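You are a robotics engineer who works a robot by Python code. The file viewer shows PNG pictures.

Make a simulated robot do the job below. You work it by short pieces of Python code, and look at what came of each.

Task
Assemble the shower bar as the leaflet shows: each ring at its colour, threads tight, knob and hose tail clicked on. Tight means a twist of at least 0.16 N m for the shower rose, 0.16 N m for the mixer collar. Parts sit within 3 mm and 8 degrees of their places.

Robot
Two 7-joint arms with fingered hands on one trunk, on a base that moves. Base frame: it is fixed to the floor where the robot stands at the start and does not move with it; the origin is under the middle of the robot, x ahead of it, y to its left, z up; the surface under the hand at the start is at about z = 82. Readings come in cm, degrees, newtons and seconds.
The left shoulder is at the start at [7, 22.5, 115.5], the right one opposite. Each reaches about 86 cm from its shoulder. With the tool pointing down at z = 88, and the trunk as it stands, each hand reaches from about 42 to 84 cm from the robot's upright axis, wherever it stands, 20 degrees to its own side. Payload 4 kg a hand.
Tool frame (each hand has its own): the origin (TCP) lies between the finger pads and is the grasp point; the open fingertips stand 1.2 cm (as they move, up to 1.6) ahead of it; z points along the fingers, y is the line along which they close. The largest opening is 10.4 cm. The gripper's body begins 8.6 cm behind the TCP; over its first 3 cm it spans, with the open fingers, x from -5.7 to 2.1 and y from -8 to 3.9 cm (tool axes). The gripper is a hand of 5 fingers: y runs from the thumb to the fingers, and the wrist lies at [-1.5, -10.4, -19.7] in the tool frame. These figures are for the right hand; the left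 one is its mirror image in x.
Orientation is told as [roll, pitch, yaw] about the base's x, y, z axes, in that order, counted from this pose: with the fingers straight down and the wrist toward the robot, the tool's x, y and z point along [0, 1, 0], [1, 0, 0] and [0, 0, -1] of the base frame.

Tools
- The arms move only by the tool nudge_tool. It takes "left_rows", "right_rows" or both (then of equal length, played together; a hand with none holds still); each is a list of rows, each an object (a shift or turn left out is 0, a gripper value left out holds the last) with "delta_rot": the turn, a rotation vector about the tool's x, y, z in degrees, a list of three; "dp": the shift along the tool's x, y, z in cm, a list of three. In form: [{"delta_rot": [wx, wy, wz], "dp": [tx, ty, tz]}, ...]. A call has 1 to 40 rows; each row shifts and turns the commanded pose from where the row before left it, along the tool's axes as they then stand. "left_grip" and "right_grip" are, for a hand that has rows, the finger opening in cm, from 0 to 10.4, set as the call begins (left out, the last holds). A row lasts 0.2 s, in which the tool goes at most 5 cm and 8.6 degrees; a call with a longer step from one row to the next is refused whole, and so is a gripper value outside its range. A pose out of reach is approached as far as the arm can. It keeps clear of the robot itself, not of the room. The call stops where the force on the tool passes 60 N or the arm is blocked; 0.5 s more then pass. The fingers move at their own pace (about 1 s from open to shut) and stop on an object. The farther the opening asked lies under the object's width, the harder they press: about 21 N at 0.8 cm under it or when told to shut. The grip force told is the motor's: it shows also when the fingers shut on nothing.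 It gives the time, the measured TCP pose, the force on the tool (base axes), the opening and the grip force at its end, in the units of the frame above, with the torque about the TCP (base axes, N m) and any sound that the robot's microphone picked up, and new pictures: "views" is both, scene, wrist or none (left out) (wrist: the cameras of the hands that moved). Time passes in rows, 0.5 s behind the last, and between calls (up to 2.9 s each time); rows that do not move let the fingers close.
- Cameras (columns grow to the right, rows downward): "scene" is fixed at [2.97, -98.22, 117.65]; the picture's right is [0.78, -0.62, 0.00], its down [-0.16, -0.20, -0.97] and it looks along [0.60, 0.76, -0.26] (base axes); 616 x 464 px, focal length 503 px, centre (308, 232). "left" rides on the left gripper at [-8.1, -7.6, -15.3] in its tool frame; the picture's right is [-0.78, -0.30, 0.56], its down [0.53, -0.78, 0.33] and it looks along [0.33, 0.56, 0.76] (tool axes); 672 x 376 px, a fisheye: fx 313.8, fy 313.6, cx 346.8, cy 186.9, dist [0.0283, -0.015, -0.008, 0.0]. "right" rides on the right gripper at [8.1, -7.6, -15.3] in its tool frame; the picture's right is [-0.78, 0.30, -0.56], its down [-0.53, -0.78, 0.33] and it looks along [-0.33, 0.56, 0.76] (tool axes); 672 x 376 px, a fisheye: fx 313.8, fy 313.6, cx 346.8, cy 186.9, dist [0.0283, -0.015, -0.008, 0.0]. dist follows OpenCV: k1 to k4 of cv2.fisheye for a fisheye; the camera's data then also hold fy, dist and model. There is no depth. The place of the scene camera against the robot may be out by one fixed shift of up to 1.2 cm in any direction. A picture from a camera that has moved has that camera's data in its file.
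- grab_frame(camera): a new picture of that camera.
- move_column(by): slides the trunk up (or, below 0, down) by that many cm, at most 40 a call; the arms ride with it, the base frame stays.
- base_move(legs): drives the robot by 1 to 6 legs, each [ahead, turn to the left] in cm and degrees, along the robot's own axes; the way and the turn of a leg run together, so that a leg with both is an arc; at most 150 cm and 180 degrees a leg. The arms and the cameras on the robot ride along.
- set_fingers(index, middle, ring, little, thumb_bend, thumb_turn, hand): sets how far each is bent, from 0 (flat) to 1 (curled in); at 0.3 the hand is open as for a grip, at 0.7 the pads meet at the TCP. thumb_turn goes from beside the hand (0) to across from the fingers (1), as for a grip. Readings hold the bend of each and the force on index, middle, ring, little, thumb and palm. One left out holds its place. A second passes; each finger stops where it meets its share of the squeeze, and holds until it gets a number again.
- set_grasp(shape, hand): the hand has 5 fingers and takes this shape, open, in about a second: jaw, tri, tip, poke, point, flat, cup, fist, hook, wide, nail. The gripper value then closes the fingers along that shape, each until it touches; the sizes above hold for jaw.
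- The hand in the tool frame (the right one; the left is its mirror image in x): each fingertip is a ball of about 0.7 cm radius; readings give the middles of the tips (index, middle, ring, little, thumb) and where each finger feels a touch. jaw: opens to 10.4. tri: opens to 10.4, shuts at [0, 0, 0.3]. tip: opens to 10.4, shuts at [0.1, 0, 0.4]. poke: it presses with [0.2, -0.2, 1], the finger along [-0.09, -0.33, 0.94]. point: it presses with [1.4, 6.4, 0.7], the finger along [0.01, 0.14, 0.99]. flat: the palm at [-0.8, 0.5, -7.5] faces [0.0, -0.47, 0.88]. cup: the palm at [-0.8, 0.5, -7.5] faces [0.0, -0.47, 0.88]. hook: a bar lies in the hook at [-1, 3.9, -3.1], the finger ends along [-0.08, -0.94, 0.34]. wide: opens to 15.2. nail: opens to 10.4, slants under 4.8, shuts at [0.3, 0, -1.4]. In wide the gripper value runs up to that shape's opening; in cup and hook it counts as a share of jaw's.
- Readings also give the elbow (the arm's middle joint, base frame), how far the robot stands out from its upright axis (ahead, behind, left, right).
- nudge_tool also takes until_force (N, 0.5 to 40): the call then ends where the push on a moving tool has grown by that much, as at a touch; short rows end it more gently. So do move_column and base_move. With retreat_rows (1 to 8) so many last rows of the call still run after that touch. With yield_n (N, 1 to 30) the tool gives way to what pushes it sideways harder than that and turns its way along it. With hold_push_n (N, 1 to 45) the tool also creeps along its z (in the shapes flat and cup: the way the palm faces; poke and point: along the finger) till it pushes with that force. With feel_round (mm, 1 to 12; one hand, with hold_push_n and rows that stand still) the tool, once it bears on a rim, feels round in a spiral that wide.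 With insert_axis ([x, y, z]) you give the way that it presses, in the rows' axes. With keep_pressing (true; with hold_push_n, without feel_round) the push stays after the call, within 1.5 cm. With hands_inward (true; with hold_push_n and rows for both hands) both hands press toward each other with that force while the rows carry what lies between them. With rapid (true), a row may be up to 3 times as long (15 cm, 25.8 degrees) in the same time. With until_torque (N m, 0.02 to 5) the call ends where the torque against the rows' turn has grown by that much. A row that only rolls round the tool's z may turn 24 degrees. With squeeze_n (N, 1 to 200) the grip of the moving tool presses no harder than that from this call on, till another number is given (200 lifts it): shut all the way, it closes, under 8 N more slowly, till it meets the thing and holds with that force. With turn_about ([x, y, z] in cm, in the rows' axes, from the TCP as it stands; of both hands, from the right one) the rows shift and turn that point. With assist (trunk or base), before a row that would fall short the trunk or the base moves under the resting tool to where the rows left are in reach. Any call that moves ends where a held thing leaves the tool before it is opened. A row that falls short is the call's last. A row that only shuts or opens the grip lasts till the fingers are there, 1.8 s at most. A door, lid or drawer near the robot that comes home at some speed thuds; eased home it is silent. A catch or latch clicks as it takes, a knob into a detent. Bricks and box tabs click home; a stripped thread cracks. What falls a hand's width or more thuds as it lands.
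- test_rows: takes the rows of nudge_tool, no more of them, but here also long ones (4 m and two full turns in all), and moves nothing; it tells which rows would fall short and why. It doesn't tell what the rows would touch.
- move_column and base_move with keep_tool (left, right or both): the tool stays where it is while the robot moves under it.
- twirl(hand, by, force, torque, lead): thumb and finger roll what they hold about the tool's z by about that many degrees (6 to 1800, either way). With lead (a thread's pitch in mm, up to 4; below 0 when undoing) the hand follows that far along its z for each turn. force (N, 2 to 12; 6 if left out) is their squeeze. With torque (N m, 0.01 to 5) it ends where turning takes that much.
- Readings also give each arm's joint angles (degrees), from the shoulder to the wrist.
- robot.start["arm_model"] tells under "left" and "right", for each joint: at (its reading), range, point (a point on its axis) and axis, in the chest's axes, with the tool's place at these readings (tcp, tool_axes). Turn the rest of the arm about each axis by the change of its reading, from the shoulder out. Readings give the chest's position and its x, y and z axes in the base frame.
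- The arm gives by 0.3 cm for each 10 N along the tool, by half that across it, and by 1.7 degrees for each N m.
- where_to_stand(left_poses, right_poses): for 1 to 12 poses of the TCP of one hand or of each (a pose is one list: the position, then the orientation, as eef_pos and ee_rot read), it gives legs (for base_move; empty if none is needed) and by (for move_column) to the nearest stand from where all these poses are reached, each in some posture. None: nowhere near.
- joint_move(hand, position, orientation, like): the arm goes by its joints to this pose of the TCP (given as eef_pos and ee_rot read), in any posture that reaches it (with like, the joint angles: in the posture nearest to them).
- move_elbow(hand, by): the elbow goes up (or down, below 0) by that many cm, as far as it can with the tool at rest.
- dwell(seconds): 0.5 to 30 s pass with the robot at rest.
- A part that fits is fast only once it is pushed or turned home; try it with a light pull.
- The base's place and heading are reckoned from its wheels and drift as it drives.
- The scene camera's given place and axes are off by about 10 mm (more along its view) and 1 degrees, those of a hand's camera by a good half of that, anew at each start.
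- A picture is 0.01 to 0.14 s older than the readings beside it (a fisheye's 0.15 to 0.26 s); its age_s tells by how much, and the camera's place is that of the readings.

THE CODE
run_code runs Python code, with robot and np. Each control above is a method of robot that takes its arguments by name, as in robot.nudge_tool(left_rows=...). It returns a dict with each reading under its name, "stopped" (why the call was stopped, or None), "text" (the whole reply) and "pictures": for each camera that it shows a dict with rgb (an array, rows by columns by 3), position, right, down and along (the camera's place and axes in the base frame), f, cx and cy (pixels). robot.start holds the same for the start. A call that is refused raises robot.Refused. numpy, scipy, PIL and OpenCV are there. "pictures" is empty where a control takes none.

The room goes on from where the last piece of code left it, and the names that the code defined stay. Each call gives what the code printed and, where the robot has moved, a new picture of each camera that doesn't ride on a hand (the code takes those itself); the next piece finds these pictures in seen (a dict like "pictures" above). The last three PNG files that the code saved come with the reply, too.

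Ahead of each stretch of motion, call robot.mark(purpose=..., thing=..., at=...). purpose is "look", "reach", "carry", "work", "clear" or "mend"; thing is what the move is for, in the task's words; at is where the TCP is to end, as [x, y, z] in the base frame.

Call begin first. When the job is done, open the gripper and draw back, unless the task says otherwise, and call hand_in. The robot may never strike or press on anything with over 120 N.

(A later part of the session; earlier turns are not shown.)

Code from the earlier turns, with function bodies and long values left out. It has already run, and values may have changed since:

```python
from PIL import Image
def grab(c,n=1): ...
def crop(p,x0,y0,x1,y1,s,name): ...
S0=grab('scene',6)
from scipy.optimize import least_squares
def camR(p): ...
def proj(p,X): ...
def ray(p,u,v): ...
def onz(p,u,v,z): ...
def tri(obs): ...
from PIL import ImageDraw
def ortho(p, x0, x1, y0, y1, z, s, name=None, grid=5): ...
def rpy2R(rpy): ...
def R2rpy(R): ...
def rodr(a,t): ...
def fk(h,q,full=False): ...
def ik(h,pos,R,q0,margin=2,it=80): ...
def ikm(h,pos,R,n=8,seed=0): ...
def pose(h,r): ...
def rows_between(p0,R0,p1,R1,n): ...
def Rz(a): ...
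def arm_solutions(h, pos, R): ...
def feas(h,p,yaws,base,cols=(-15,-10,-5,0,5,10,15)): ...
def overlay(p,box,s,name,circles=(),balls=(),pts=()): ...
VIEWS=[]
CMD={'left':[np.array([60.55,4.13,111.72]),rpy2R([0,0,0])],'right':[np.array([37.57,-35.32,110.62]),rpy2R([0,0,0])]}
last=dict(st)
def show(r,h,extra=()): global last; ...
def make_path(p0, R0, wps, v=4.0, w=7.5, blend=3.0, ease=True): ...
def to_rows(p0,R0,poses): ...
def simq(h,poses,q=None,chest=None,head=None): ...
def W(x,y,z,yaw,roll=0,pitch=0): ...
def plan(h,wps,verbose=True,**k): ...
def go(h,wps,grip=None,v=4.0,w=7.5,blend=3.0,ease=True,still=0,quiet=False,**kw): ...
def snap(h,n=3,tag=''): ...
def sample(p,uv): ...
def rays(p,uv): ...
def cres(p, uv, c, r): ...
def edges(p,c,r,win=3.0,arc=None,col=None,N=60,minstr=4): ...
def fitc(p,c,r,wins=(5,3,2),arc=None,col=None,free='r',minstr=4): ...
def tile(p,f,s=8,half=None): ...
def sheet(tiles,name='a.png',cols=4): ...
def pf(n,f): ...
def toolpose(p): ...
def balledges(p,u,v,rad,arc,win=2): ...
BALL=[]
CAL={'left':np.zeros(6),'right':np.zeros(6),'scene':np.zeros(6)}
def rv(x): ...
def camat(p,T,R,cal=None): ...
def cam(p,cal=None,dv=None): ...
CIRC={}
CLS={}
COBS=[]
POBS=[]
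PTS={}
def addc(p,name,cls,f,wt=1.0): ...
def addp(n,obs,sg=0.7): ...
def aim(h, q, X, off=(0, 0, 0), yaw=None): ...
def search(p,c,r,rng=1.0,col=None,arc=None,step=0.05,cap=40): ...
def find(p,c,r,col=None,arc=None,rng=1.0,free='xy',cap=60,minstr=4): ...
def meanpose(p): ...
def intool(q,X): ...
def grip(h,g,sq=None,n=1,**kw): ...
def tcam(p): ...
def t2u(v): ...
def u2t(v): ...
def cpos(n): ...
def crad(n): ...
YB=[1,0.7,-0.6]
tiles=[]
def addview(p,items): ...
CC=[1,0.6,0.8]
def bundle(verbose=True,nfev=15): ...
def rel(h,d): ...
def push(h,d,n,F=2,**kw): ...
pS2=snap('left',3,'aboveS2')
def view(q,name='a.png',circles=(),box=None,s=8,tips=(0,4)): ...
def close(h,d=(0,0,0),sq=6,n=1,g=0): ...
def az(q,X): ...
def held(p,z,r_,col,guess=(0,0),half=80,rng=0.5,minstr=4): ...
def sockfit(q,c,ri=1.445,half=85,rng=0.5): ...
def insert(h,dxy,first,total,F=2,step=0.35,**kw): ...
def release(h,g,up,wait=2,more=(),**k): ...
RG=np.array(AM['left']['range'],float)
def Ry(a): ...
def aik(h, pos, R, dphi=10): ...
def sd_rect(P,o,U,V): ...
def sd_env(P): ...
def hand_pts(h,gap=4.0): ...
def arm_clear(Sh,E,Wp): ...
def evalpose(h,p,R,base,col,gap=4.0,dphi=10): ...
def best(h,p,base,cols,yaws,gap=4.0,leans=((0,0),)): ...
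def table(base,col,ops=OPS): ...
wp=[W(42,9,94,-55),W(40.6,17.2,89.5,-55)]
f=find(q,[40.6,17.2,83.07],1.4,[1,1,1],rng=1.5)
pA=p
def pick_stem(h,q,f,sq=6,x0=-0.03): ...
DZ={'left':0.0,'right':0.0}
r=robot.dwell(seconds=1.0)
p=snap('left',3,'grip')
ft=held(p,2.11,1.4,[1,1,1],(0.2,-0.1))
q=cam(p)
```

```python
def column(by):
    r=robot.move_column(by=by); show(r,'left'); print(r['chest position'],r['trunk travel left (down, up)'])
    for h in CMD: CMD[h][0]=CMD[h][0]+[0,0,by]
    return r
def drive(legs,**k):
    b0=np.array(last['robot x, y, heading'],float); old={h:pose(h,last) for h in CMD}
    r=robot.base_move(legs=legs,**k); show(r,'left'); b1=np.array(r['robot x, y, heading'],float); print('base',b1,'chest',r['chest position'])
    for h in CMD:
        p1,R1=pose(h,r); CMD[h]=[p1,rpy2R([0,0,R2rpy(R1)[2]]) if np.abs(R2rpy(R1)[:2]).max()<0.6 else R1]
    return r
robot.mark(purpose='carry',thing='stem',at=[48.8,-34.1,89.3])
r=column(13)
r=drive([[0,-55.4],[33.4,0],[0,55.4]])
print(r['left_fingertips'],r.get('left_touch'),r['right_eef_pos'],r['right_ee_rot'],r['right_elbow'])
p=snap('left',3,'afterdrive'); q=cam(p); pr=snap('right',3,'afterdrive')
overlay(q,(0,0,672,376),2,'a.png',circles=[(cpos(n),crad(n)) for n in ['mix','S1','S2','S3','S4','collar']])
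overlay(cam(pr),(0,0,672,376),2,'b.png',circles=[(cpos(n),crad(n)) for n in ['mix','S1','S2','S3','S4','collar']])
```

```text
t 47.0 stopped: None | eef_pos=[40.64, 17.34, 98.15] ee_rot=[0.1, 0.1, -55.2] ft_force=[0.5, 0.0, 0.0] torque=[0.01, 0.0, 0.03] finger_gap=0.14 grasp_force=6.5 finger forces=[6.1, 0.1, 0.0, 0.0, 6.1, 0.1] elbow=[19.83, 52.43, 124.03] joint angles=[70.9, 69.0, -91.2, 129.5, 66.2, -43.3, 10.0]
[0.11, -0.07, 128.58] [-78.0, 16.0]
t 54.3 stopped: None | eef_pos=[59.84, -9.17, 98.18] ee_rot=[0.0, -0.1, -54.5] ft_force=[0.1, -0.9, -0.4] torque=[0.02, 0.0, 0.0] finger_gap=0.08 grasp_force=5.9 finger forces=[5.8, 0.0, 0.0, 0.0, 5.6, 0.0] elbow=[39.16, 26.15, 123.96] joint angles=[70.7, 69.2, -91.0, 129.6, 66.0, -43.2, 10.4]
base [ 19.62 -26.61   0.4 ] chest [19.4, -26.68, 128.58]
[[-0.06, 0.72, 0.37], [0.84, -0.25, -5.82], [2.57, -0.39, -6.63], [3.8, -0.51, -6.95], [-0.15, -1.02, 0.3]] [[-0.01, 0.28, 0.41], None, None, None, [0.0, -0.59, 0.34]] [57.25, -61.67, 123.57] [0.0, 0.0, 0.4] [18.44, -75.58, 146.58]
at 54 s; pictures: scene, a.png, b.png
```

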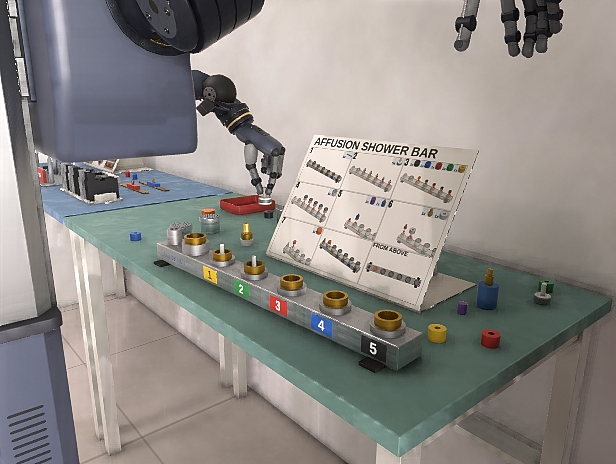

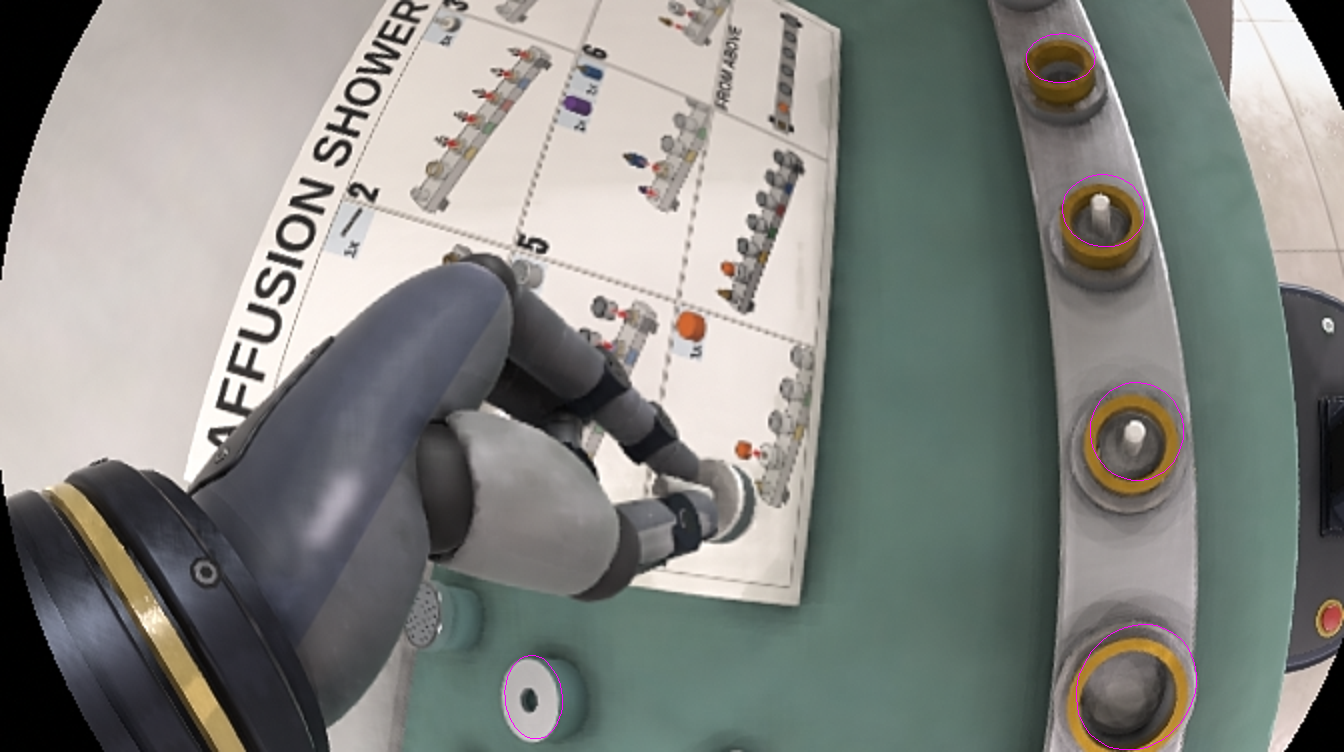

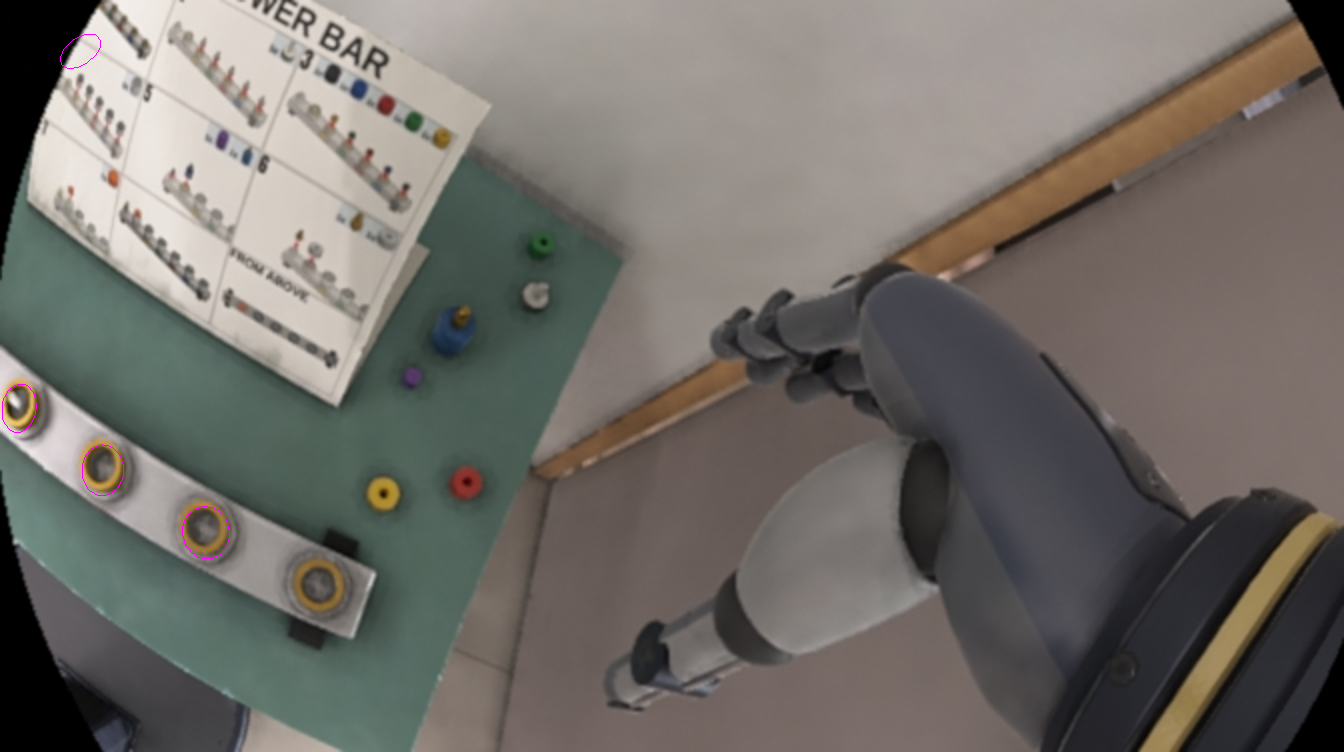

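```python
ST=[np.zeros(3),np.zeros(3)]; STC=[np.zeros(3),np.array([19.6,-26.6,0])]; CUR=[1]
def tow(k,T,R,s=None):
    s=ST[k] if s is None else s; Q=Rz(s[2]); return Q@(T-STC[k])+STC[k]+[s[0],s[1],0],Q@R
def fromw(k,T,R):
    s=ST[k]; Q=Rz(s[2]); return Q.T@(T-STC[k]-[s[0],s[1],0])+STC[k],Q.T@R
p['st']=1; pr['st']=1; p['nocmd']=True; pr['nocmd']=True; p.pop('mp',None); pr.pop('mp',None); pD,prD=p,pr
def cam(p,cal=None,dv=None,s=None):
    if p.get('hand') is None:
        cal=CAL['scene'] if cal is None else cal
        if '_f' not in p: p['_f']=p['rgb'].astype(np.float32)
        q=dict(p); q['position']=p['position']+cal[:3]; q['right'],q['down'],q['along']=(rv(cal[3:])@camR(p)).T; return q
    if 'mp' not in p: p['mp']=meanpose(p)
    T,R=p['mp']; dv=p.get('dv',np.zeros(6)) if dv is None else dv
    T,R=tow(p.get('st',0),T+dv[:3],rv(dv[3:])@R,s)
    return camat(p,T,R,cal)
def snap(h,n=3,tag='',nocmd=False):
    p=grab(h,n); p['hand']=h; p['tag']=tag; p['read']=pose(h,last); p['st']=CUR[0]; p['cmd']=list(fromw(CUR[0],*CMD[h])); p['tips']=last[h+'_fingertips']; p['nocmd']=nocmd; VIEWS.append(p); return p
def aim(h,q,X,off=(0,0,0),yaw=None):
    R=CMD[h][1] if yaw is None else rpy2R([0,0,yaw])
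    err=q['T']-tow(q['st'],*q['cmd'])[0]
    return np.array(X,float)-R@np.array(off,float)-err,R
def bundle(verbose=True,nfev=15):
    views=[]
    for o in COBS+POBS:
        if o[0].get('hand') and not any(o[0] is v for v in views): views.append(o[0])
    for v in views: cam(v)
    raw={h:fromw(CUR[0],*CMD[h]) for h in CMD}
    cn=list(CIRC); kn=list(CLS); pn=list(PTS)
    x0=np.concatenate([CAL['left'],CAL['right'],CAL['scene']]+[v.get('dv',np.zeros(6)) for v in views]+[CIRC[n][0] for n in cn]+[CLS[k] for k in kn]+[PTS[n] for n in pn]+ST)
    iv=18; ic=iv+6*len(views); ik_=ic+2*len(cn); ip=ik_+2*len(kn); is_=ip+3*len(pn)
    vi={id(v):iv+6*i for i,v in enumerate(views)}; hi={'left':0,'right':6,None:12}
    def cidx(p):
        k=is_+3*p.get('st',0); return list(range(hi[p.get('hand')],hi[p.get('hand')]+6))+(list(range(vi[id(p)],vi[id(p)]+6))+[k,k+1,k+2] if id(p) in vi else [])
    def gc(p,y): return cam(p,y[:6],y[6:12],y[12:15]) if id(p) in vi else cam(p,y[:6])
    def nidx(n):
        i=cn.index(n); k=kn.index(CIRC[n][1]); return [ic+2*i,ic+2*i+1,ik_+2*k,ik_+2*k+1]
    B=[(list(range(18)),lambda y:y/np.array([.4,.4,.4,.5,.5,.5]*2+[1]*6)),(list(range(is_,len(x0))),lambda y:y/np.array([1e-3]*3+[3.]*(len(y)-3)))]
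    for v in views: B.append((list(range(vi[id(v)],vi[id(v)]+6)),lambda y,v=v:y/np.array(v.get('sig',[.07,.07,.07,.07,.07,.07]))))
    n0=len(B)
    for p,n,uv,wt in COBS: B.append((cidx(p)+nidx(n),lambda y,p=p,uv=uv,wt=wt:cres(gc(p,y),uv,y[-4:-1],y[-1])*wt/0.6))
    for p,n,uv,sg in POBS: B.append((cidx(p)+(nidx(n)[:3] if n in CIRC else list(range(ip+3*pn.index(n),ip+3*pn.index(n)+3))),lambda y,p=p,uv=uv,sg=sg:(proj(gc(p,y),y[-3:])-uv)/sg))
    def fb(y,p,tip,uv):
        q=camat(p,np.zeros(3),np.eye(3),y); return (np.linalg.norm(np.cross(rays(q,uv),tip-q['position']),axis=1)-0.7)/0.25
    for p,tip,uv in BALL: B.append((list(range(hi[p['hand']],hi[p['hand']]+6)),lambda y,p=p,tip=tip,uv=uv:fb(y,p,tip,uv)))
    F=lambda x:np.concatenate([f(x[i]) for i,f in B])
    def J(x):
        out=[]
        for idx,f in B:
            y=x[idx]; r0=f(y); M=np.zeros((len(r0),len(x)))
            for j,i in enumerate(idx):
                y2=y.copy(); y2[j]+=1e-4; M[:,i]=(f(y2)-r0)/1e-4
            out.append(M)
        return np.vstack(out)
    s=least_squares(F,x0,J,loss='soft_l1',f_scale=2,x_scale=0.1,max_nfev=nfev,ftol=1e-4); x=s.x
    CAL['left'],CAL['right'],CAL['scene']=x[:6],x[6:12],x[12:18]
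    for i,v in enumerate(views): v['dv']=x[iv+6*i:iv+6*i+6]
    for i,n in enumerate(cn): CIRC[n][0]=x[ic+2*i:ic+2*i+2]
    for i,k in enumerate(kn): CLS[k]=x[ik_+2*i:ik_+2*i+2]
    for i,n in enumerate(pn): PTS[n]=x[ip+3*i:ip+3*i+3]
    for i in range(len(ST)): ST[i]=x[is_+3*i:is_+3*i+3]
    for h in CMD: CMD[h]=list(tow(CUR[0],*raw[h]))
    sd=np.sqrt(np.diag(np.linalg.pinv(s.jac.T@s.jac)))
    if verbose:
        for i,h in enumerate(CAL): print(h,CAL[h],'+-',sd[6*i:6*i+6])
        print('stance',ST[1:],'dv',[(v['tag'],v['dv'].round(2).tolist()) for v in views if np.abs(v['dv']).max()>0.1])
        print({n:CIRC[n][0].round(2).tolist() for n in cn}); print({k:(CLS[k].round(2).tolist(),float(sd[ik_+2*i].round(2))) for i,k in enumerate(kn)}); print({n:PTS[n].round(2).tolist() for n in pn})
        R_=[f(x[i]) for i,f in B[n0:]]
        print('bad circ',[(o[0].get('tag'),o[1],round(float(np.sqrt(np.mean(a**2))*0.6),2)) for o,a in zip(COBS,R_) if np.sqrt(np.mean(a**2))*0.6>0.45],'bad pts',[(o[0].get('tag'),o[1],round(float(np.abs(a).max()),1)) for o,a in zip(POBS,R_[len(COBS):]) if np.abs(a).max()>1.5])
def addview(p,items,rng=0.5,tol=0.12):
    q=cam(p)
    for n,col,*more in items:
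        if n in CIRC: c,r_,cls=cpos(n),crad(n),CIRC[n][1]
        else: c,r_,cls=more
        try:
            f=find(q,c,r_,col,rng=rng,free='r'); ok=f['n']>=18 and abs(f['r']-r_)<tol; pf(('+ ' if ok else '- ')+p['tag']+' '+n,f)
            if ok: addc(p,n,cls,f); tiles.append(tile(q,f))
        except Exception as e: print(n,'fail',e)
tiles=[]
addview(pD,[('mix',YB),('S1',YB),('S2',YB),('S3',YB),('collar',CC)],rng=1.0)
addview(prD,[('S2',YB),('S3',YB),('S4',YB),('S5',YB,[51.1,-54,87.92],1.93,'sock')],rng=1.0)
addp('yellow',[(prD,191.3,246.3)],0.5); addp('red',[(prD,233,240.3)],0.5); addp('leafTR',[(prD,245.3,52)],1.0); addp('S5',[(S0,387.5,315.0)],0.5)
qa=cam(pA); addview(pA,[('blueT',[-0.3,0.2,1],onz(qa,339.5,343,83.6),1.2,'ring'),('inletT',[1,1,1],[44.42,3.36,89.1],1.4,'inlet')],tol=0.3)
bundle()
ft=held(pD,2.11,1.4,[1,1,1],(0.2,-0.1)); print('held',ft['t']); tiles.append(tile(ft['u'],ft,half=45)); sheet(tiles)
```

```text
+ afterdrive mix [45.75 -4.29 89.05] r 2.233 47/47 rms 0.23
+ afterdrive S1 [ 46.79 -13.73  87.92] r 1.913 60/60 rms 0.15
+ afterdrive S2 [ 47.9  -23.59  87.92] r 1.838 56/58 rms 0.29
- afterdrive S3 [ 48.17 -34.56  87.92] r 1.690 15/18 rms 0.26
+ afterdrive collar [78.24  5.25 84.42] r 2.808 60/60 rms 0.11
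+ afterdrive S2 [ 47.95 -23.82  87.92] r 1.931 48/48 rms 0.22
+ afterdrive S3 [ 49.02 -33.73  87.92] r 1.933 60/60 rms 0.18
+ afterdrive S4 [ 50.15 -43.65  87.92] r 1.929 58/60 rms 0.14
+ afterdrive S5 [ 51.25 -53.57  87.92] r 1.907 60/60 rms 0.11
+ hoverA blueT [42.85 24.63 83.6 ] r 1.344 43/45 rms 0.26
+ hoverA inletT [44.32  3.88 89.1 ] r 1.567 54/56 rms 0.18
left [-0.38 -0.48  0.21 -0.05 -0.16  0.06] +- [0.06 0.06 0.08 0.1  0.09 0.08]
right [ 0.18  0.04  0.11  0.02 -0.21  0.18] +- [0.08 0.09 0.09 0.17 0.12 0.11]
scene [-0.46  0.33  0.7  -0.94  0.54  0.42] +- [0.26 0.23 0.32 0.11 0.25 0.13]
stance [array([-0.2 , -0.55,  0.14])] dv [('preB2', [-0.01, -0.14, -0.05, -0.02, -0.01, 0.03]), ('aboveS1', [-0.06, -0.11, -0.04, -0.03, 0.0, 0.05]), ('afterdrive', [0.01, -0.01, 0.11, -0.04, 0.02, 0.03])]
{'collar': [77.94, 4.85], 'collar_h': [77.94, 4.85], 'rose4': [89.99, 2.69], 'rose3': [82.98, 15.64], 'discB': [71.33, 22.99], 'discC': [70.24, 2.14], 'mix': [45.46, -4.79], 'S1': [46.51, -14.26], 'S2': [47.64, -24.19], 'S3': [48.74, -34.13], 'S4': [49.86, -44.05], 'discB2': [77.16, 25.49], 'discA': [40.56, 17.28], 'S5': [50.97, -53.98], 'blueT': [42.79, 24.63], 'inletT': [45.97, 2.21]}
{'collar': ([84.46, 2.81], 0.11), 'chole': ([84.45, 0.82], 0.11), 'rose': ([86.1, 2.38], 0.12), 'disc': ([83.12, 1.4], 0.11), 'mix': ([89.12, 2.24], 0.12), 'sock': ([87.97, 1.92], 0.11), 'ring': ([83.67, 1.34], 4184.69), 'inlet': ([87.42, 1.75], 539.86)}
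{'pinB': [71.28, 22.98, 85.51], 'tail': [63.43, 4.64, 87.03], 'leafBL': [62.11, -5.82, 81.98], 'leafTL': [77.05, -4.54, 108.26], 'leafTR': [80.46, -46.45, 108.26], 'yellow': [60.72, -55.19, 83.69], 'red': [65.59, -61.19, 83.68], 'inlet': [44.39, 3.37, 89.15], 'black': [82.67, 24.11, 83.51]}
bad circ [('afterdrive', 'S2', 0.75)] bad pts []
held [ 0.17 -0.07  2.11]
at 54 s; pictures: a.png
```

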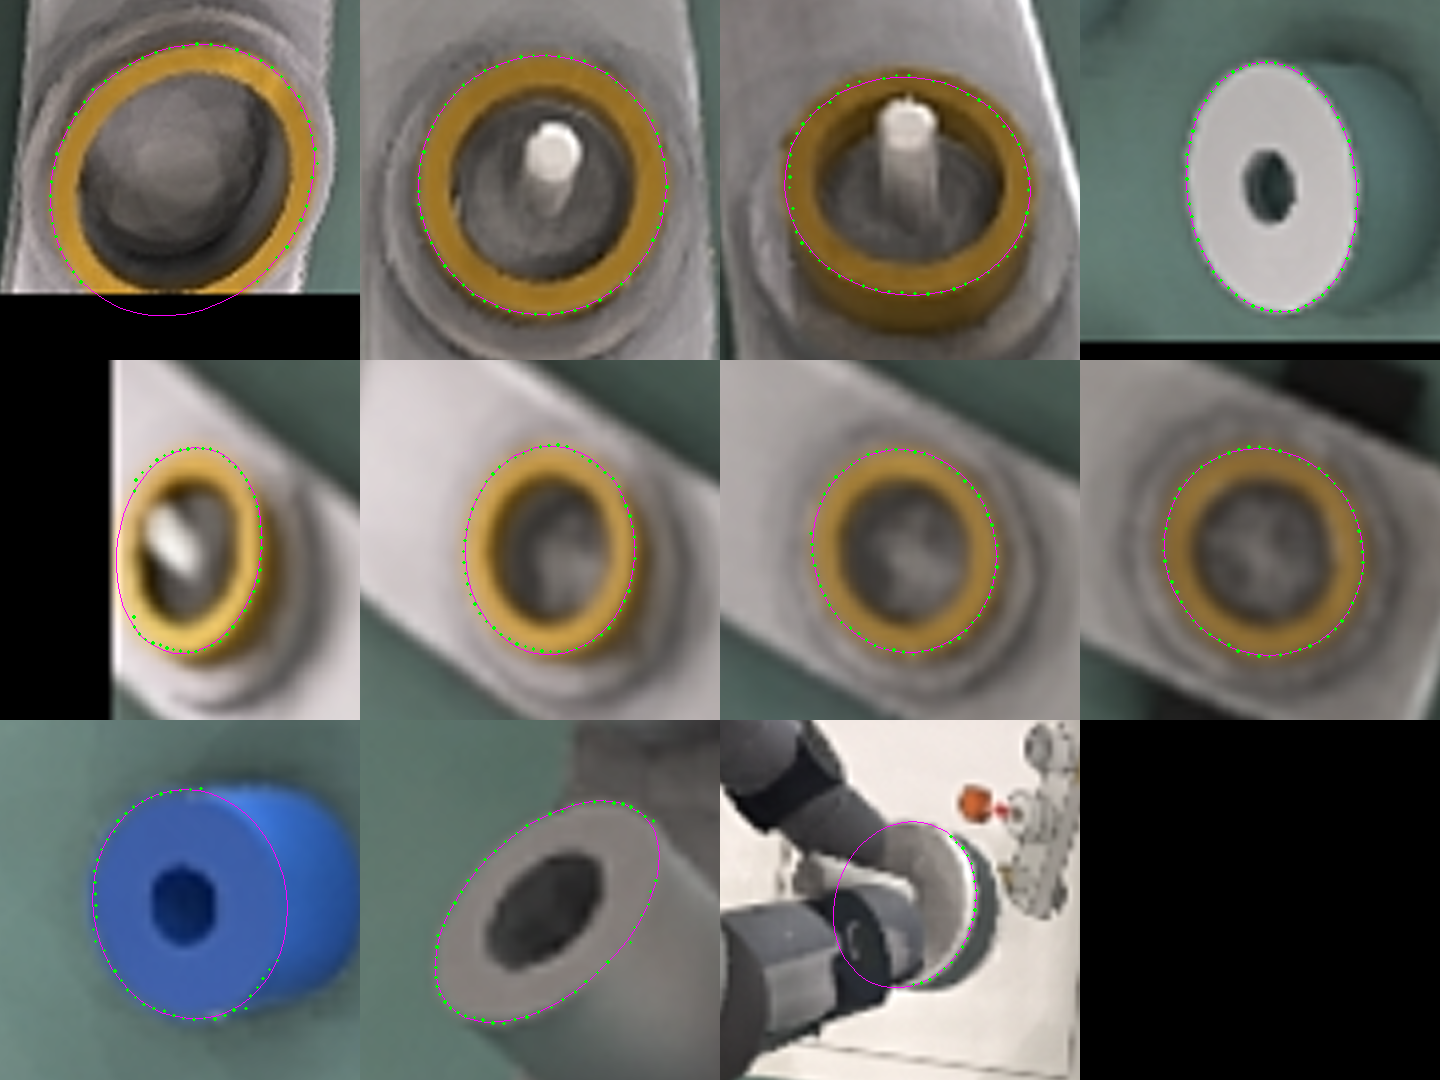

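```python
COBS[:]=[o for o in COBS if not(o[0] is pD and o[1]=='S2')]
POBS[:]=[(a,{'inlet':'inletT'}.get(n,n),b,c) for a,n,b,c in POBS]; PTS.pop('inlet')
for n in ('yellow','red','black'): CIRC[n]=[PTS.pop(n)[:2],'ring']
CIRC['inletT'][0]=np.array([44.4,3.5]); CLS['inlet']=np.array([89.1,1.57])
bundle(False); print(CLS['inlet'],CIRC['inletT'],CLS['ring'],ST)
def simq(h,poses,q=None,chest=None,head=None):
    q=np.array(last[h+'_joint angles'] if q is None else q,float)
    ch,Rb=tow(CUR[0],np.array(last['chest position'],float),Rz(last['robot x, y, heading'][2]))
    if chest is not None: ch=np.array(chest,float); Rb=Rz(head)
    out=[]
    for p,R in poses:
        q,e=ik(h,Rb.T@(p-ch),Rb.T@R,q,margin=0); T,Rt,pts,axs=fk(h,q,True)
        out.append((q,e,ch+Rb@pts[3],ch+Rb@pts[5],ch+Rb@pts[1]))
    return out
def plan(h,wps,verbose=True,gap=4.0,**k):
    poses=make_path(*CMD[h],wps,**k); rows=to_rows(*CMD[h],poses)
    if verbose:
        s=simq(h,poses); hp,hr=hand_pts(h,gap)
        ca=[arm_clear(x[4],x[2][None],x[3])[0][0] for x in s]; chd=[(sd_env(p+hp@R.T).min(0)-hr) for p,R in poses]; i=int(np.argmin([c.min() for c in chd]))
        Q=np.array([x[0] for x in s]); mg=np.minimum(Q-RG[:,0],RG[:,1]-Q).min(0)
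        print('rows',len(rows),'err %.2f'%max(x[1] for x in s),'arm clear %.1f@%d'%(min(ca),np.argmin(ca)),'hand %.1f@%d pt%d'%(chd[i].min(),i,chd[i].argmin()),'margin j%d %.0f'%(mg.argmin()+1,mg.min()),'end q',s[-1][0].round(0),'elbow',s[-1][2].round(0),'|',robot.test_rows(**{h+'_rows':rows})['text'].split('\n')[0])
    return poses,rows
def over(n,z,yaw,off=(0,0)):
    R=rpy2R([0,0,yaw]); c=CIRC[n][0] if isinstance(n,str) else n
    return (np.r_[c[:2],z]-R@[off[0],off[1],0],R)
for yaw in (-60,-80,-100): _=plan('left',[over('S3',96,yaw),over('S3',92.8,yaw),over('S3',89.3,yaw)])
```

```text
[88.92  1.59] [array([44.5 ,  3.65]), 'inlet'] [83.67  1.34] [array([ 0., -0.,  0.]), array([-0.19, -0.56,  0.14])]
rows 10 err 0.00 arm clear 14.9@9 hand 7.6@0 pt10 margin j4 8 end q [ 53.  22. -99. 124.  22. -65.  50.] elbow [ 51.   6. 110.] | every row is in reach
rows 10 err 0.00 arm clear 14.9@9 hand 7.5@0 pt10 margin j4 10 end q [  58.   24. -100.  120.   39.  -52.   25.] elbow [ 52.   7. 112.] | every row is in reach
rows 10 err 0.00 arm clear 14.9@9 hand 7.6@0 pt10 margin j4 13 end q [  64.   22. -102.  115.   62.  -45.   -5.] elbow [ 54.   6. 115.] | every row is in reach
at 54 s; pictures: scene
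```

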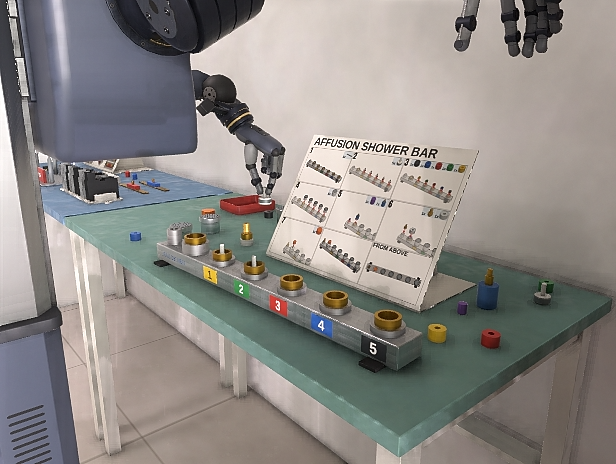

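```python
def scrop(X,name='b.png',w=22,up=32,dn=16,s=16,n=4,axis=True):
    S=grab('scene',n); sc=cam(S); uv=proj(sc,X); x0,y0=int(uv[0])-w,int(uv[1])-up
    im=Image.fromarray(S['rgb'][y0:y0+up+dn,x0:x0+2*w]).resize((2*w*s,(up+dn)*s),Image.BICUBIC); d=ImageDraw.Draw(im)
    if axis:
        L=(proj(sc,np.array([X-[0,0,2],X+[0,0,9]]))-[x0,y0]+.5)*s; d.line([tuple(L[0]),tuple(L[1])],fill=(255,0,255))
    if name: im.save(name)
    return im
def measure_stem(h,n,zh,guess):
    p=snap(h,4,'over'+n); q=cam(p)
    ft=held(p,zh,1.4,[1,1,1],guess); pf('disc',ft); fi=sockfit(q,cpos(n)); pf(n,fi)
    fp=find(ft['u'],ft['c']+[0,0,2.38],0.39,[1,1,1],rng=0.35); tpin=u2t(fp['c'])
    ts=intool(q,fi['c']); print('disc',ft['t'],'pin',tpin,'socket',ts,'map',intool(q,cpos(n)),'=> move',ts[:2]-ft['t'][:2])
    sheet([tile(ft['u'],ft,half=45),tile(q,fi,half=45),tile(ft['u'],fp,half=20)]); scrop(cpos(n)); return ts[:2]-ft['t'][:2],ts[2]
r=go('left',[over('S3',95.5,-75,(0.17,-0.07)),over('S3',92.8,-75,(0.17,-0.07))],still=2,blend=2); print(r['left_fingertips'],r.get('left_touch'))
e,zs=measure_stem('left','S3',2.11,(0.17,-0.07))
```

```text
t 56.7 stopped: None | eef_pos=[48.82, -33.69, 92.71] ee_rot=[-0.1, -0.3, -75.3] ft_force=[0.1, 0.6, 0.6] torque=[0.01, -0.01, 0.0] finger_gap=0.08 grasp_force=5.8 finger forces=[5.7, 0.0, 0.0, 0.0, 5.6, 0.0] elbow=[52.8, 7.48, 112.88] joint angles=[59.4, 23.6, -96.3, 125.5, 37.7, -59.0, 32.4]
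   > left joints allow a turn about the tool's z of: [210.0, -70.0]
[[-0.06, 0.72, 0.37], [0.84, -0.25, -5.82], [2.57, -0.39, -6.63], [3.8, -0.51, -6.95], [-0.15, -1.02, 0.3]] [[-0.05, 0.22, 0.36], None, None, None, [0.05, -0.57, 0.25]]
disc [-0.46 -0.23 -2.11] r 1.400 22/24 rms 0.22
S3 [ 48.82 -34.19  87.95] r 1.445 28/28 rms 0.17
disc [-0.23 -0.46  2.11] pin [ 0.1  -0.17 -0.27] socket [ 0.16 -0.01  4.79] map [ 0.1  -0.08  4.79] => move [0.39 0.44]
at 57 s; pictures: scene, a.png, b.png
```

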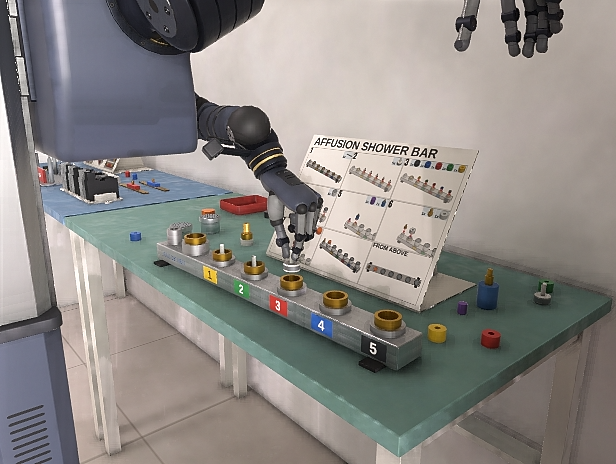

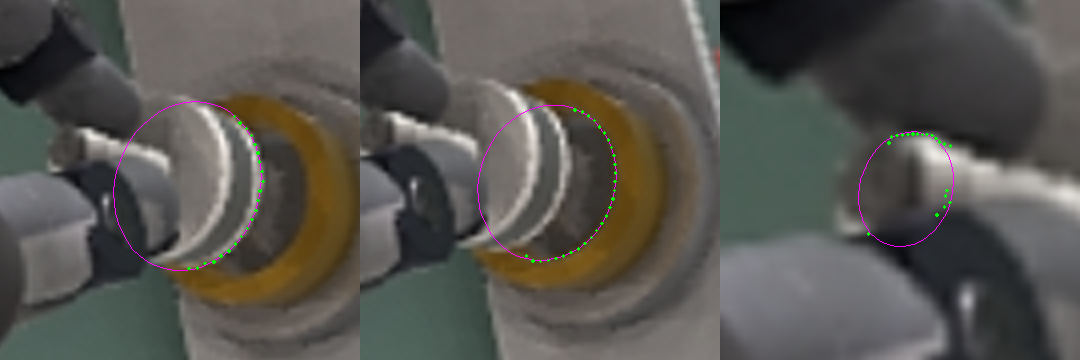

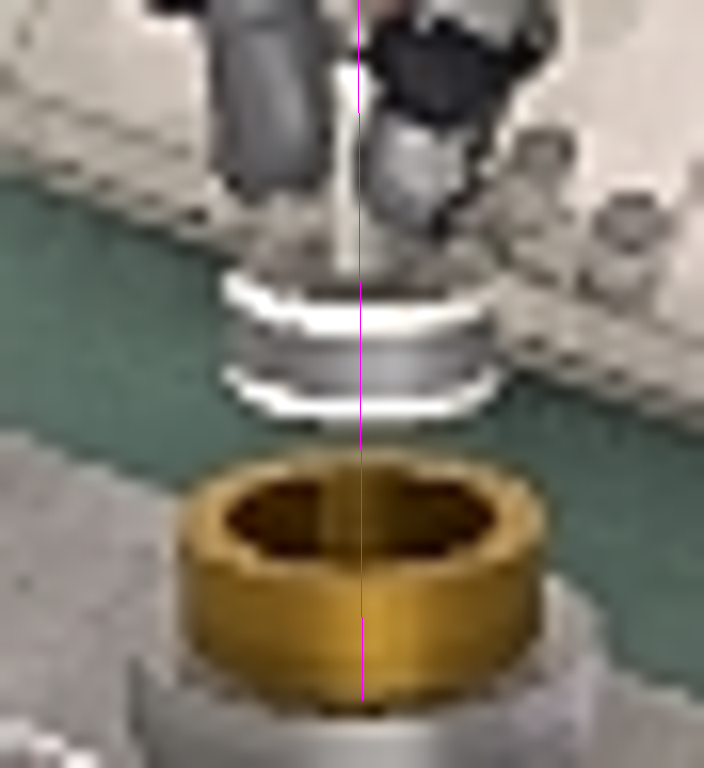

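```python
def score(p,c,r,G,col,arc,cap=60):
    t=np.radians(np.linspace(arc[0],arc[1],30)); c=np.array(c,float); U=np.stack([np.cos(t),np.sin(t),0*t],1)
    uv=proj(p,c+r*U); tg=proj(p,c+r*np.stack([np.cos(t+.01),np.sin(t+.01),0*t],1))-uv; n=np.c_[tg[:,1],-tg[:,0]]; n/=np.linalg.norm(n,axis=1)[:,None]
    n*=np.sign(((proj(p,c+1.05*r*U)-uv)*n).sum(1))[:,None]
    UV=proj(p,c+G[:,None]+r*U[None]); D=np.nan_to_num(sample(p,UV-1.0*n)-sample(p,UV+1.0*n))
    sc=np.linalg.norm(D,axis=2)/1.73 if col is None else D@np.array(col,float)/np.linalg.norm(col)
    return np.clip(sc,-cap,cap).mean(1)
def held_disc(p,z,guess=(0,0),rng=0.6):
    u=tcam(p); c=t2u([*guess,z]); a=az(u,c)+(15 if p['hand']=='left' else -15); arc=(a-70,a+70)
    g=np.arange(-rng,rng+.01,0.04); G=np.stack(np.meshgrid(g,g,[0],indexing='ij'),-1).reshape(-1,3)
    sc=score(u,c,1.4,G,[1,1,1],arc)+score(u,c-[0,0,1.05],1.4,G,[1,1,1],arc); c=c+G[sc.argmax()]
    ft=fitc(u,c,1.4,wins=(1.5,1.2),arc=arc,col=[1,1,1],free='xy'); fb=fitc(u,c-[0,0,1.05],1.4,wins=(1.5,1.2),arc=arc,col=[1,1,1],free='xy')
    for f in (ft,fb): f['t']=u2t(f['c']); f['u']=u
    return ft,fb
tl=[]
for v,z in [([v for v in VIEWS if v['tag']=='overS1'][0],2.15),([v for v in VIEWS if v['tag']=='rimS2'][0],2.0),(VIEWS[-1],2.11)]:
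    ft,fb=held_disc(v,z,(0,0.85) if v['tag']=='rimS2' else (0,0)); print(v['tag'],ft['t'],fb['t']); tl+=[tile(ft['u'],ft,half=40),tile(fb['u'],fb,half=40)]
sheet(tl,cols=6)
```

```text
overS1 [-0.06 -0.21  2.15] [-0.02 -0.22  3.2 ]
rimS2 [-0.    0.84  2.  ] [-0.01  0.91  3.05]
overS3 [ 0.18 -0.08  2.11] [ 0.18 -0.05  3.16]
at 57 s; pictures: none, as the robot has not moved
```

```python
def measure_stem(h,n,zh,guess):
    p=snap(h,4,'over'+n); q=cam(p)
    ft,fb=held_disc(p,zh,guess); fi=sockfit(q,cpos(n)); pf(n,fi)
    ts=intool(q,fi['c']); d=(ft['t'][:2]+2*fb['t'][:2])/3; print('disc',ft['t'],fb['t'],ft['n'],fb['n'],'socket',ts,'map',intool(q,cpos(n)),'=> move',ts[:2]-d)
    sheet([tile(ft['u'],ft,half=45),tile(fb['u'],fb,half=45),tile(q,fi,half=45)]); scrop(cpos(n),s=12); return ts[:2]-d,ts[2]
r=insert('left',(-0.03,0.02),1.0,zs-1.35)
p=snap('left',2,'inS3'); view(cam(p),'a.png',s=6); scrop(cpos('S3'),s=12)
```

```text
t 58.4 stopped: stopped in row 6 (left hand): the force on the tool changed by as much as was asked; the commanded pose now lies on the row's line, as far along as the tool got | eef_pos=[48.81, -33.73, 91.05] ee_rot=[-0.2, -0.3, -75.2] ft_force=[0.0, -0.3, -0.3] torque=[0.01, -0.03, 0.01] finger_gap=0.1 grasp_force=5.4 finger forces=[5.8, 0.0, 0.0, 0.0, 5.9, 0.0] elbow=[52.42, 7.79, 111.88] joint angles=[57.6, 23.7, -97.2, 123.7, 35.8, -57.4, 31.7] touch=[[-0.04, 0.32, 0.45], None, None, None, [0.11, -0.45, 0.25]]
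   > left joints allow a turn about the tool's z of: [200.0, -70.0]
   > stopped in row 6 (left hand): the force on the tool changed by as much as was asked; the commanded pose now lies on the row's line, as far along as the tool got
went down 1.66 of 3.4424810805415853
at 58 s; pictures: scene, a.png, b.png
```

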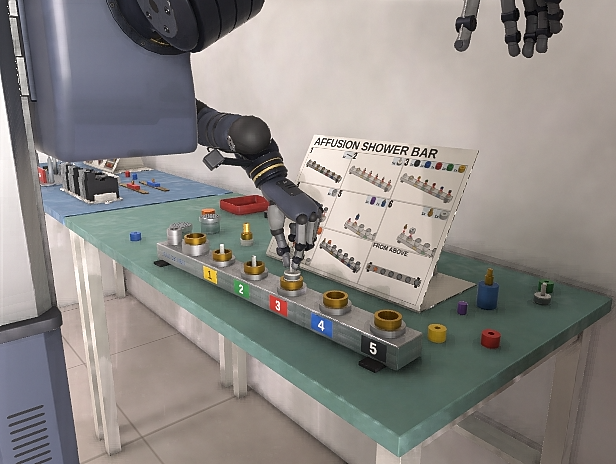

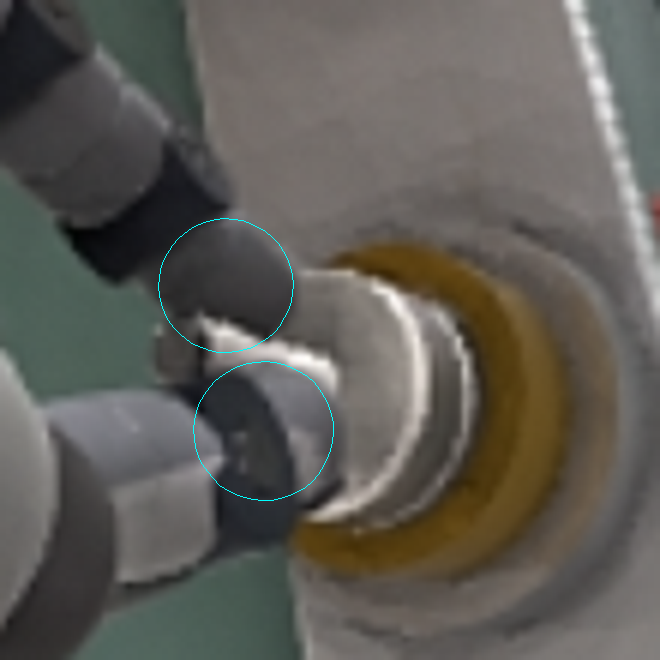

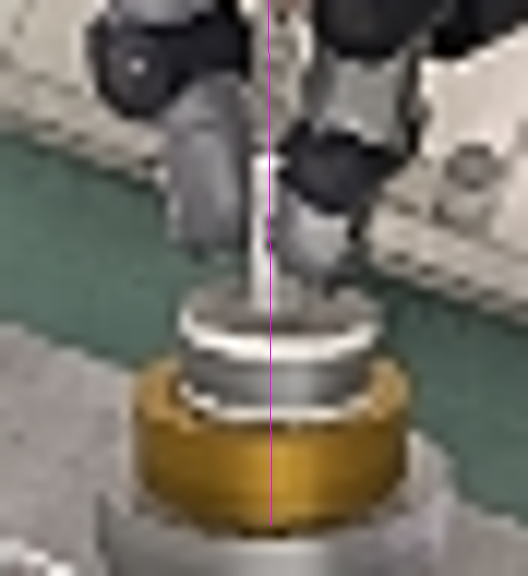

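```python
def rimcheck(h,n,zh,guess):
    p=snap(h,5,'rim'+n,nocmd=True); q=cam(p)
    ft,fb=held_disc(p,zh,guess); a=az(q,cpos(n))
    fi=fitc(q,cpos(n),1.445,wins=(2,1.2),arc=(a-70,a+70),col=[-0.4,-0.35,0.75],free='xy',minstr=2)
    fo=fitc(q,fi['c'],1.925,wins=(2,1.2),arc=(a-115,a-60,a+60,a+115),col=[0.5,0.35,-0.75],free='xy',minstr=2)
    print('disc',ft['t'],fb['t'],'inner',intool(q,fi['c']),'outer',intool(q,fo['c']),'map',intool(q,cpos(n)))
    overlay(q,(320,205,400,285) if h=='left' else (294,205,374,285),13,'a.png',circles=[(q['T']+q['R']@fb['t'],1.4),(fi['c'],1.445),(fo['c'],1.925)]); crop(q,*((320,205,400,285) if h=='left' else (294,205,374,285)),13,'c.png'); scrop(cpos(n),s=20,up=22,dn=12,w=18,n=8)
rimcheck('left','S3',2.11,(0.18,-0.06))
```

```text
disc [ 0.21 -0.08  2.11] [ 0.22 -0.07  3.16] inner [ 0.05 -0.15  3.03] outer [ 0.03 -0.17  3.03] map [ 0.09 -0.13  3.03]
at 58 s; pictures: a.png, c.png, b.png
```

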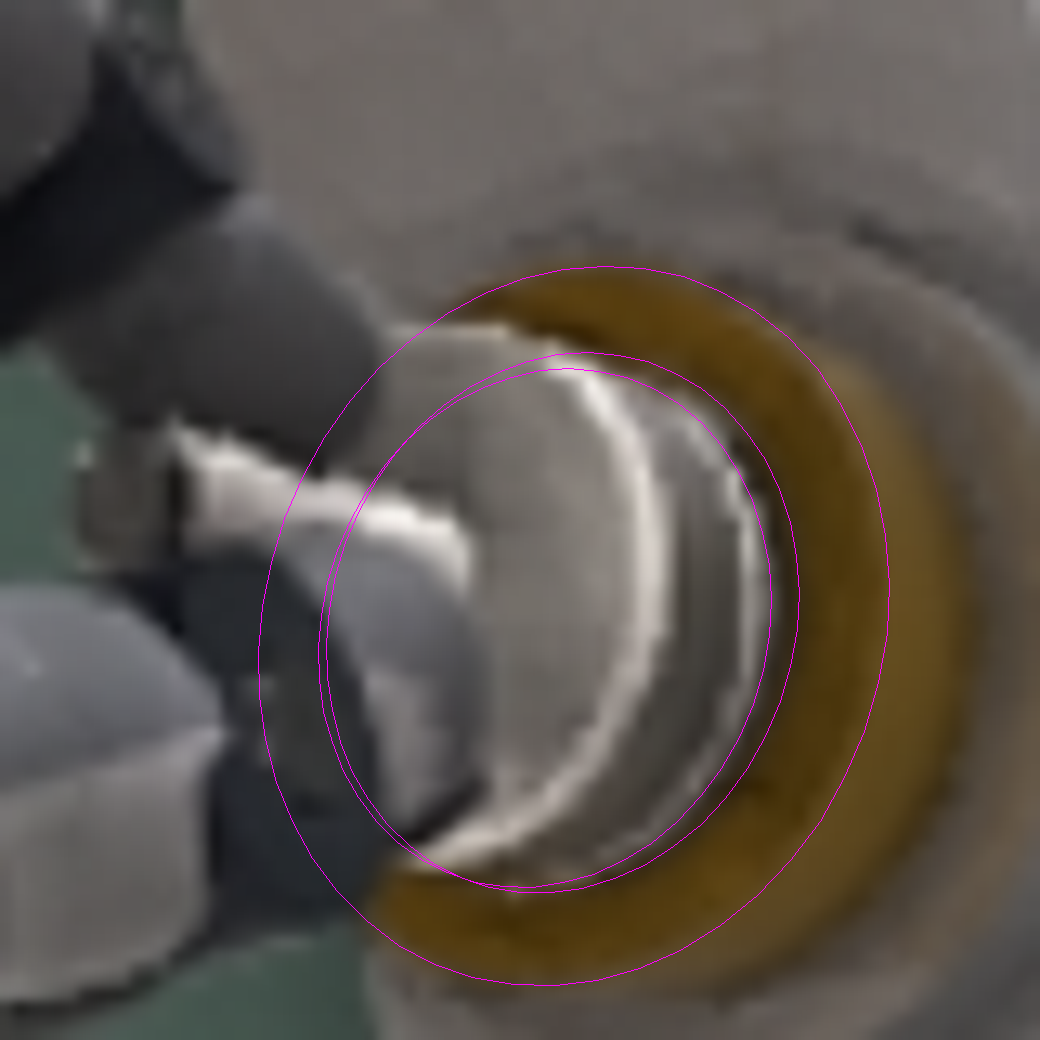

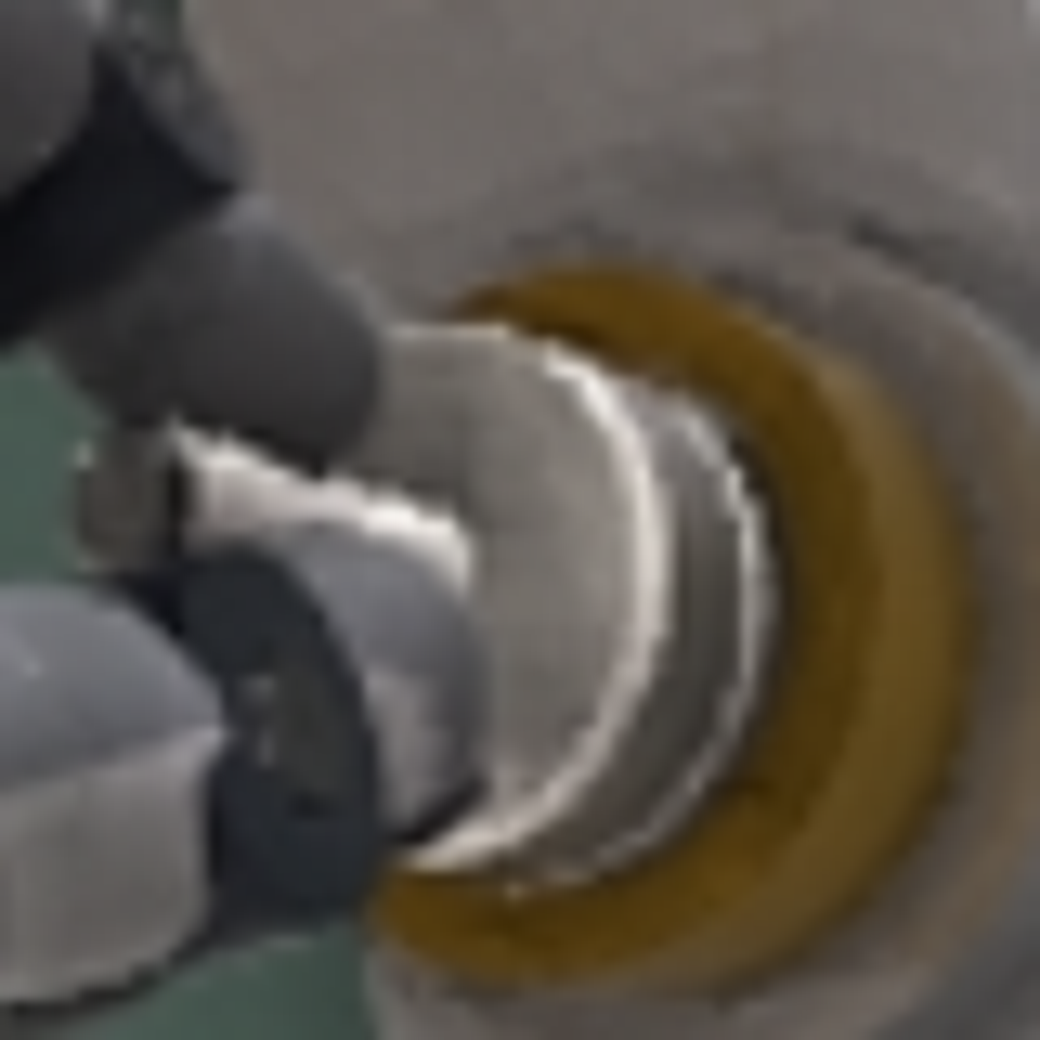

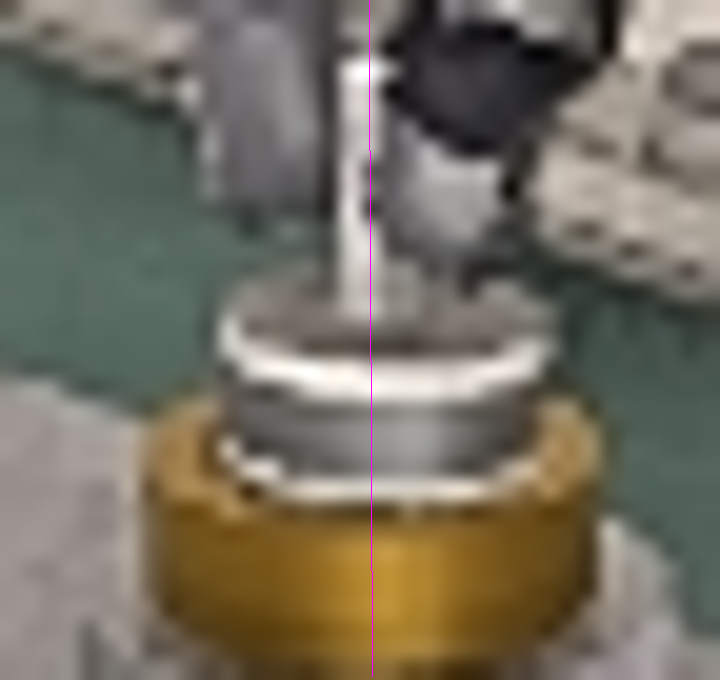

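```python
def insert(h,dxy,first,total,F=2,step=0.35,**kw):
    n=max(1,int(np.ceil((total-first)/step)))
    rows=[{'dp':[float(dxy[0]),float(dxy[1]),first*0.5]},{'dp':[0,0,first*0.5]}]+[{'dp':[0,0,(total-first)/n]}]*n
    p0=CMD[h][0].copy(); z0=pose(h,last)[0][2]
    r=robot.nudge_tool(**{h+'_rows':rows},until_force=F,**kw); r['text']='\n'.join(l for l in r['text'].split('\n') if not l.startswith('stopped in')); show(r,h,['touch'])
    dz=(z0-pose(h,last)[0][2]) if r['stopped'] else total
    CMD[h][0]=p0+CMD[h][1]@[dxy[0],dxy[1],dz]; print('went down',round(dz,2),'of',round(total,2)); return r
r=insert('left',(-0.12,-0.05),0.0,1.7,step=0.25)
p=snap('left',2,'inS3',True); view(cam(p),'a.png',s=6); scrop(cpos('S3'),s=12)
```

```text
t 60.5 stopped: None | eef_pos=[48.79, -33.74, 89.49] ee_rot=[-0.2, -0.3, -75.3] ft_force=[-0.1, 0.1, -0.2] torque=[-0.01, 0.0, 0.0] finger_gap=0.1 grasp_force=6.0 finger forces=[5.8, 0.0, 0.0, 0.1, 6.0, 0.1] elbow=[51.55, 7.72, 110.92] joint angles=[55.8, 23.8, -98.2, 122.0, 33.9, -55.8, 31.0] touch=[[-0.03, 0.23, 0.39], None, None, None, [0.13, -0.37, 0.32]]
   > left joints allow a turn about the tool's z of: [190.0, -80.0]
went down 1.7 of 1.7
at 61 s; pictures: scene, a.png, b.png
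```

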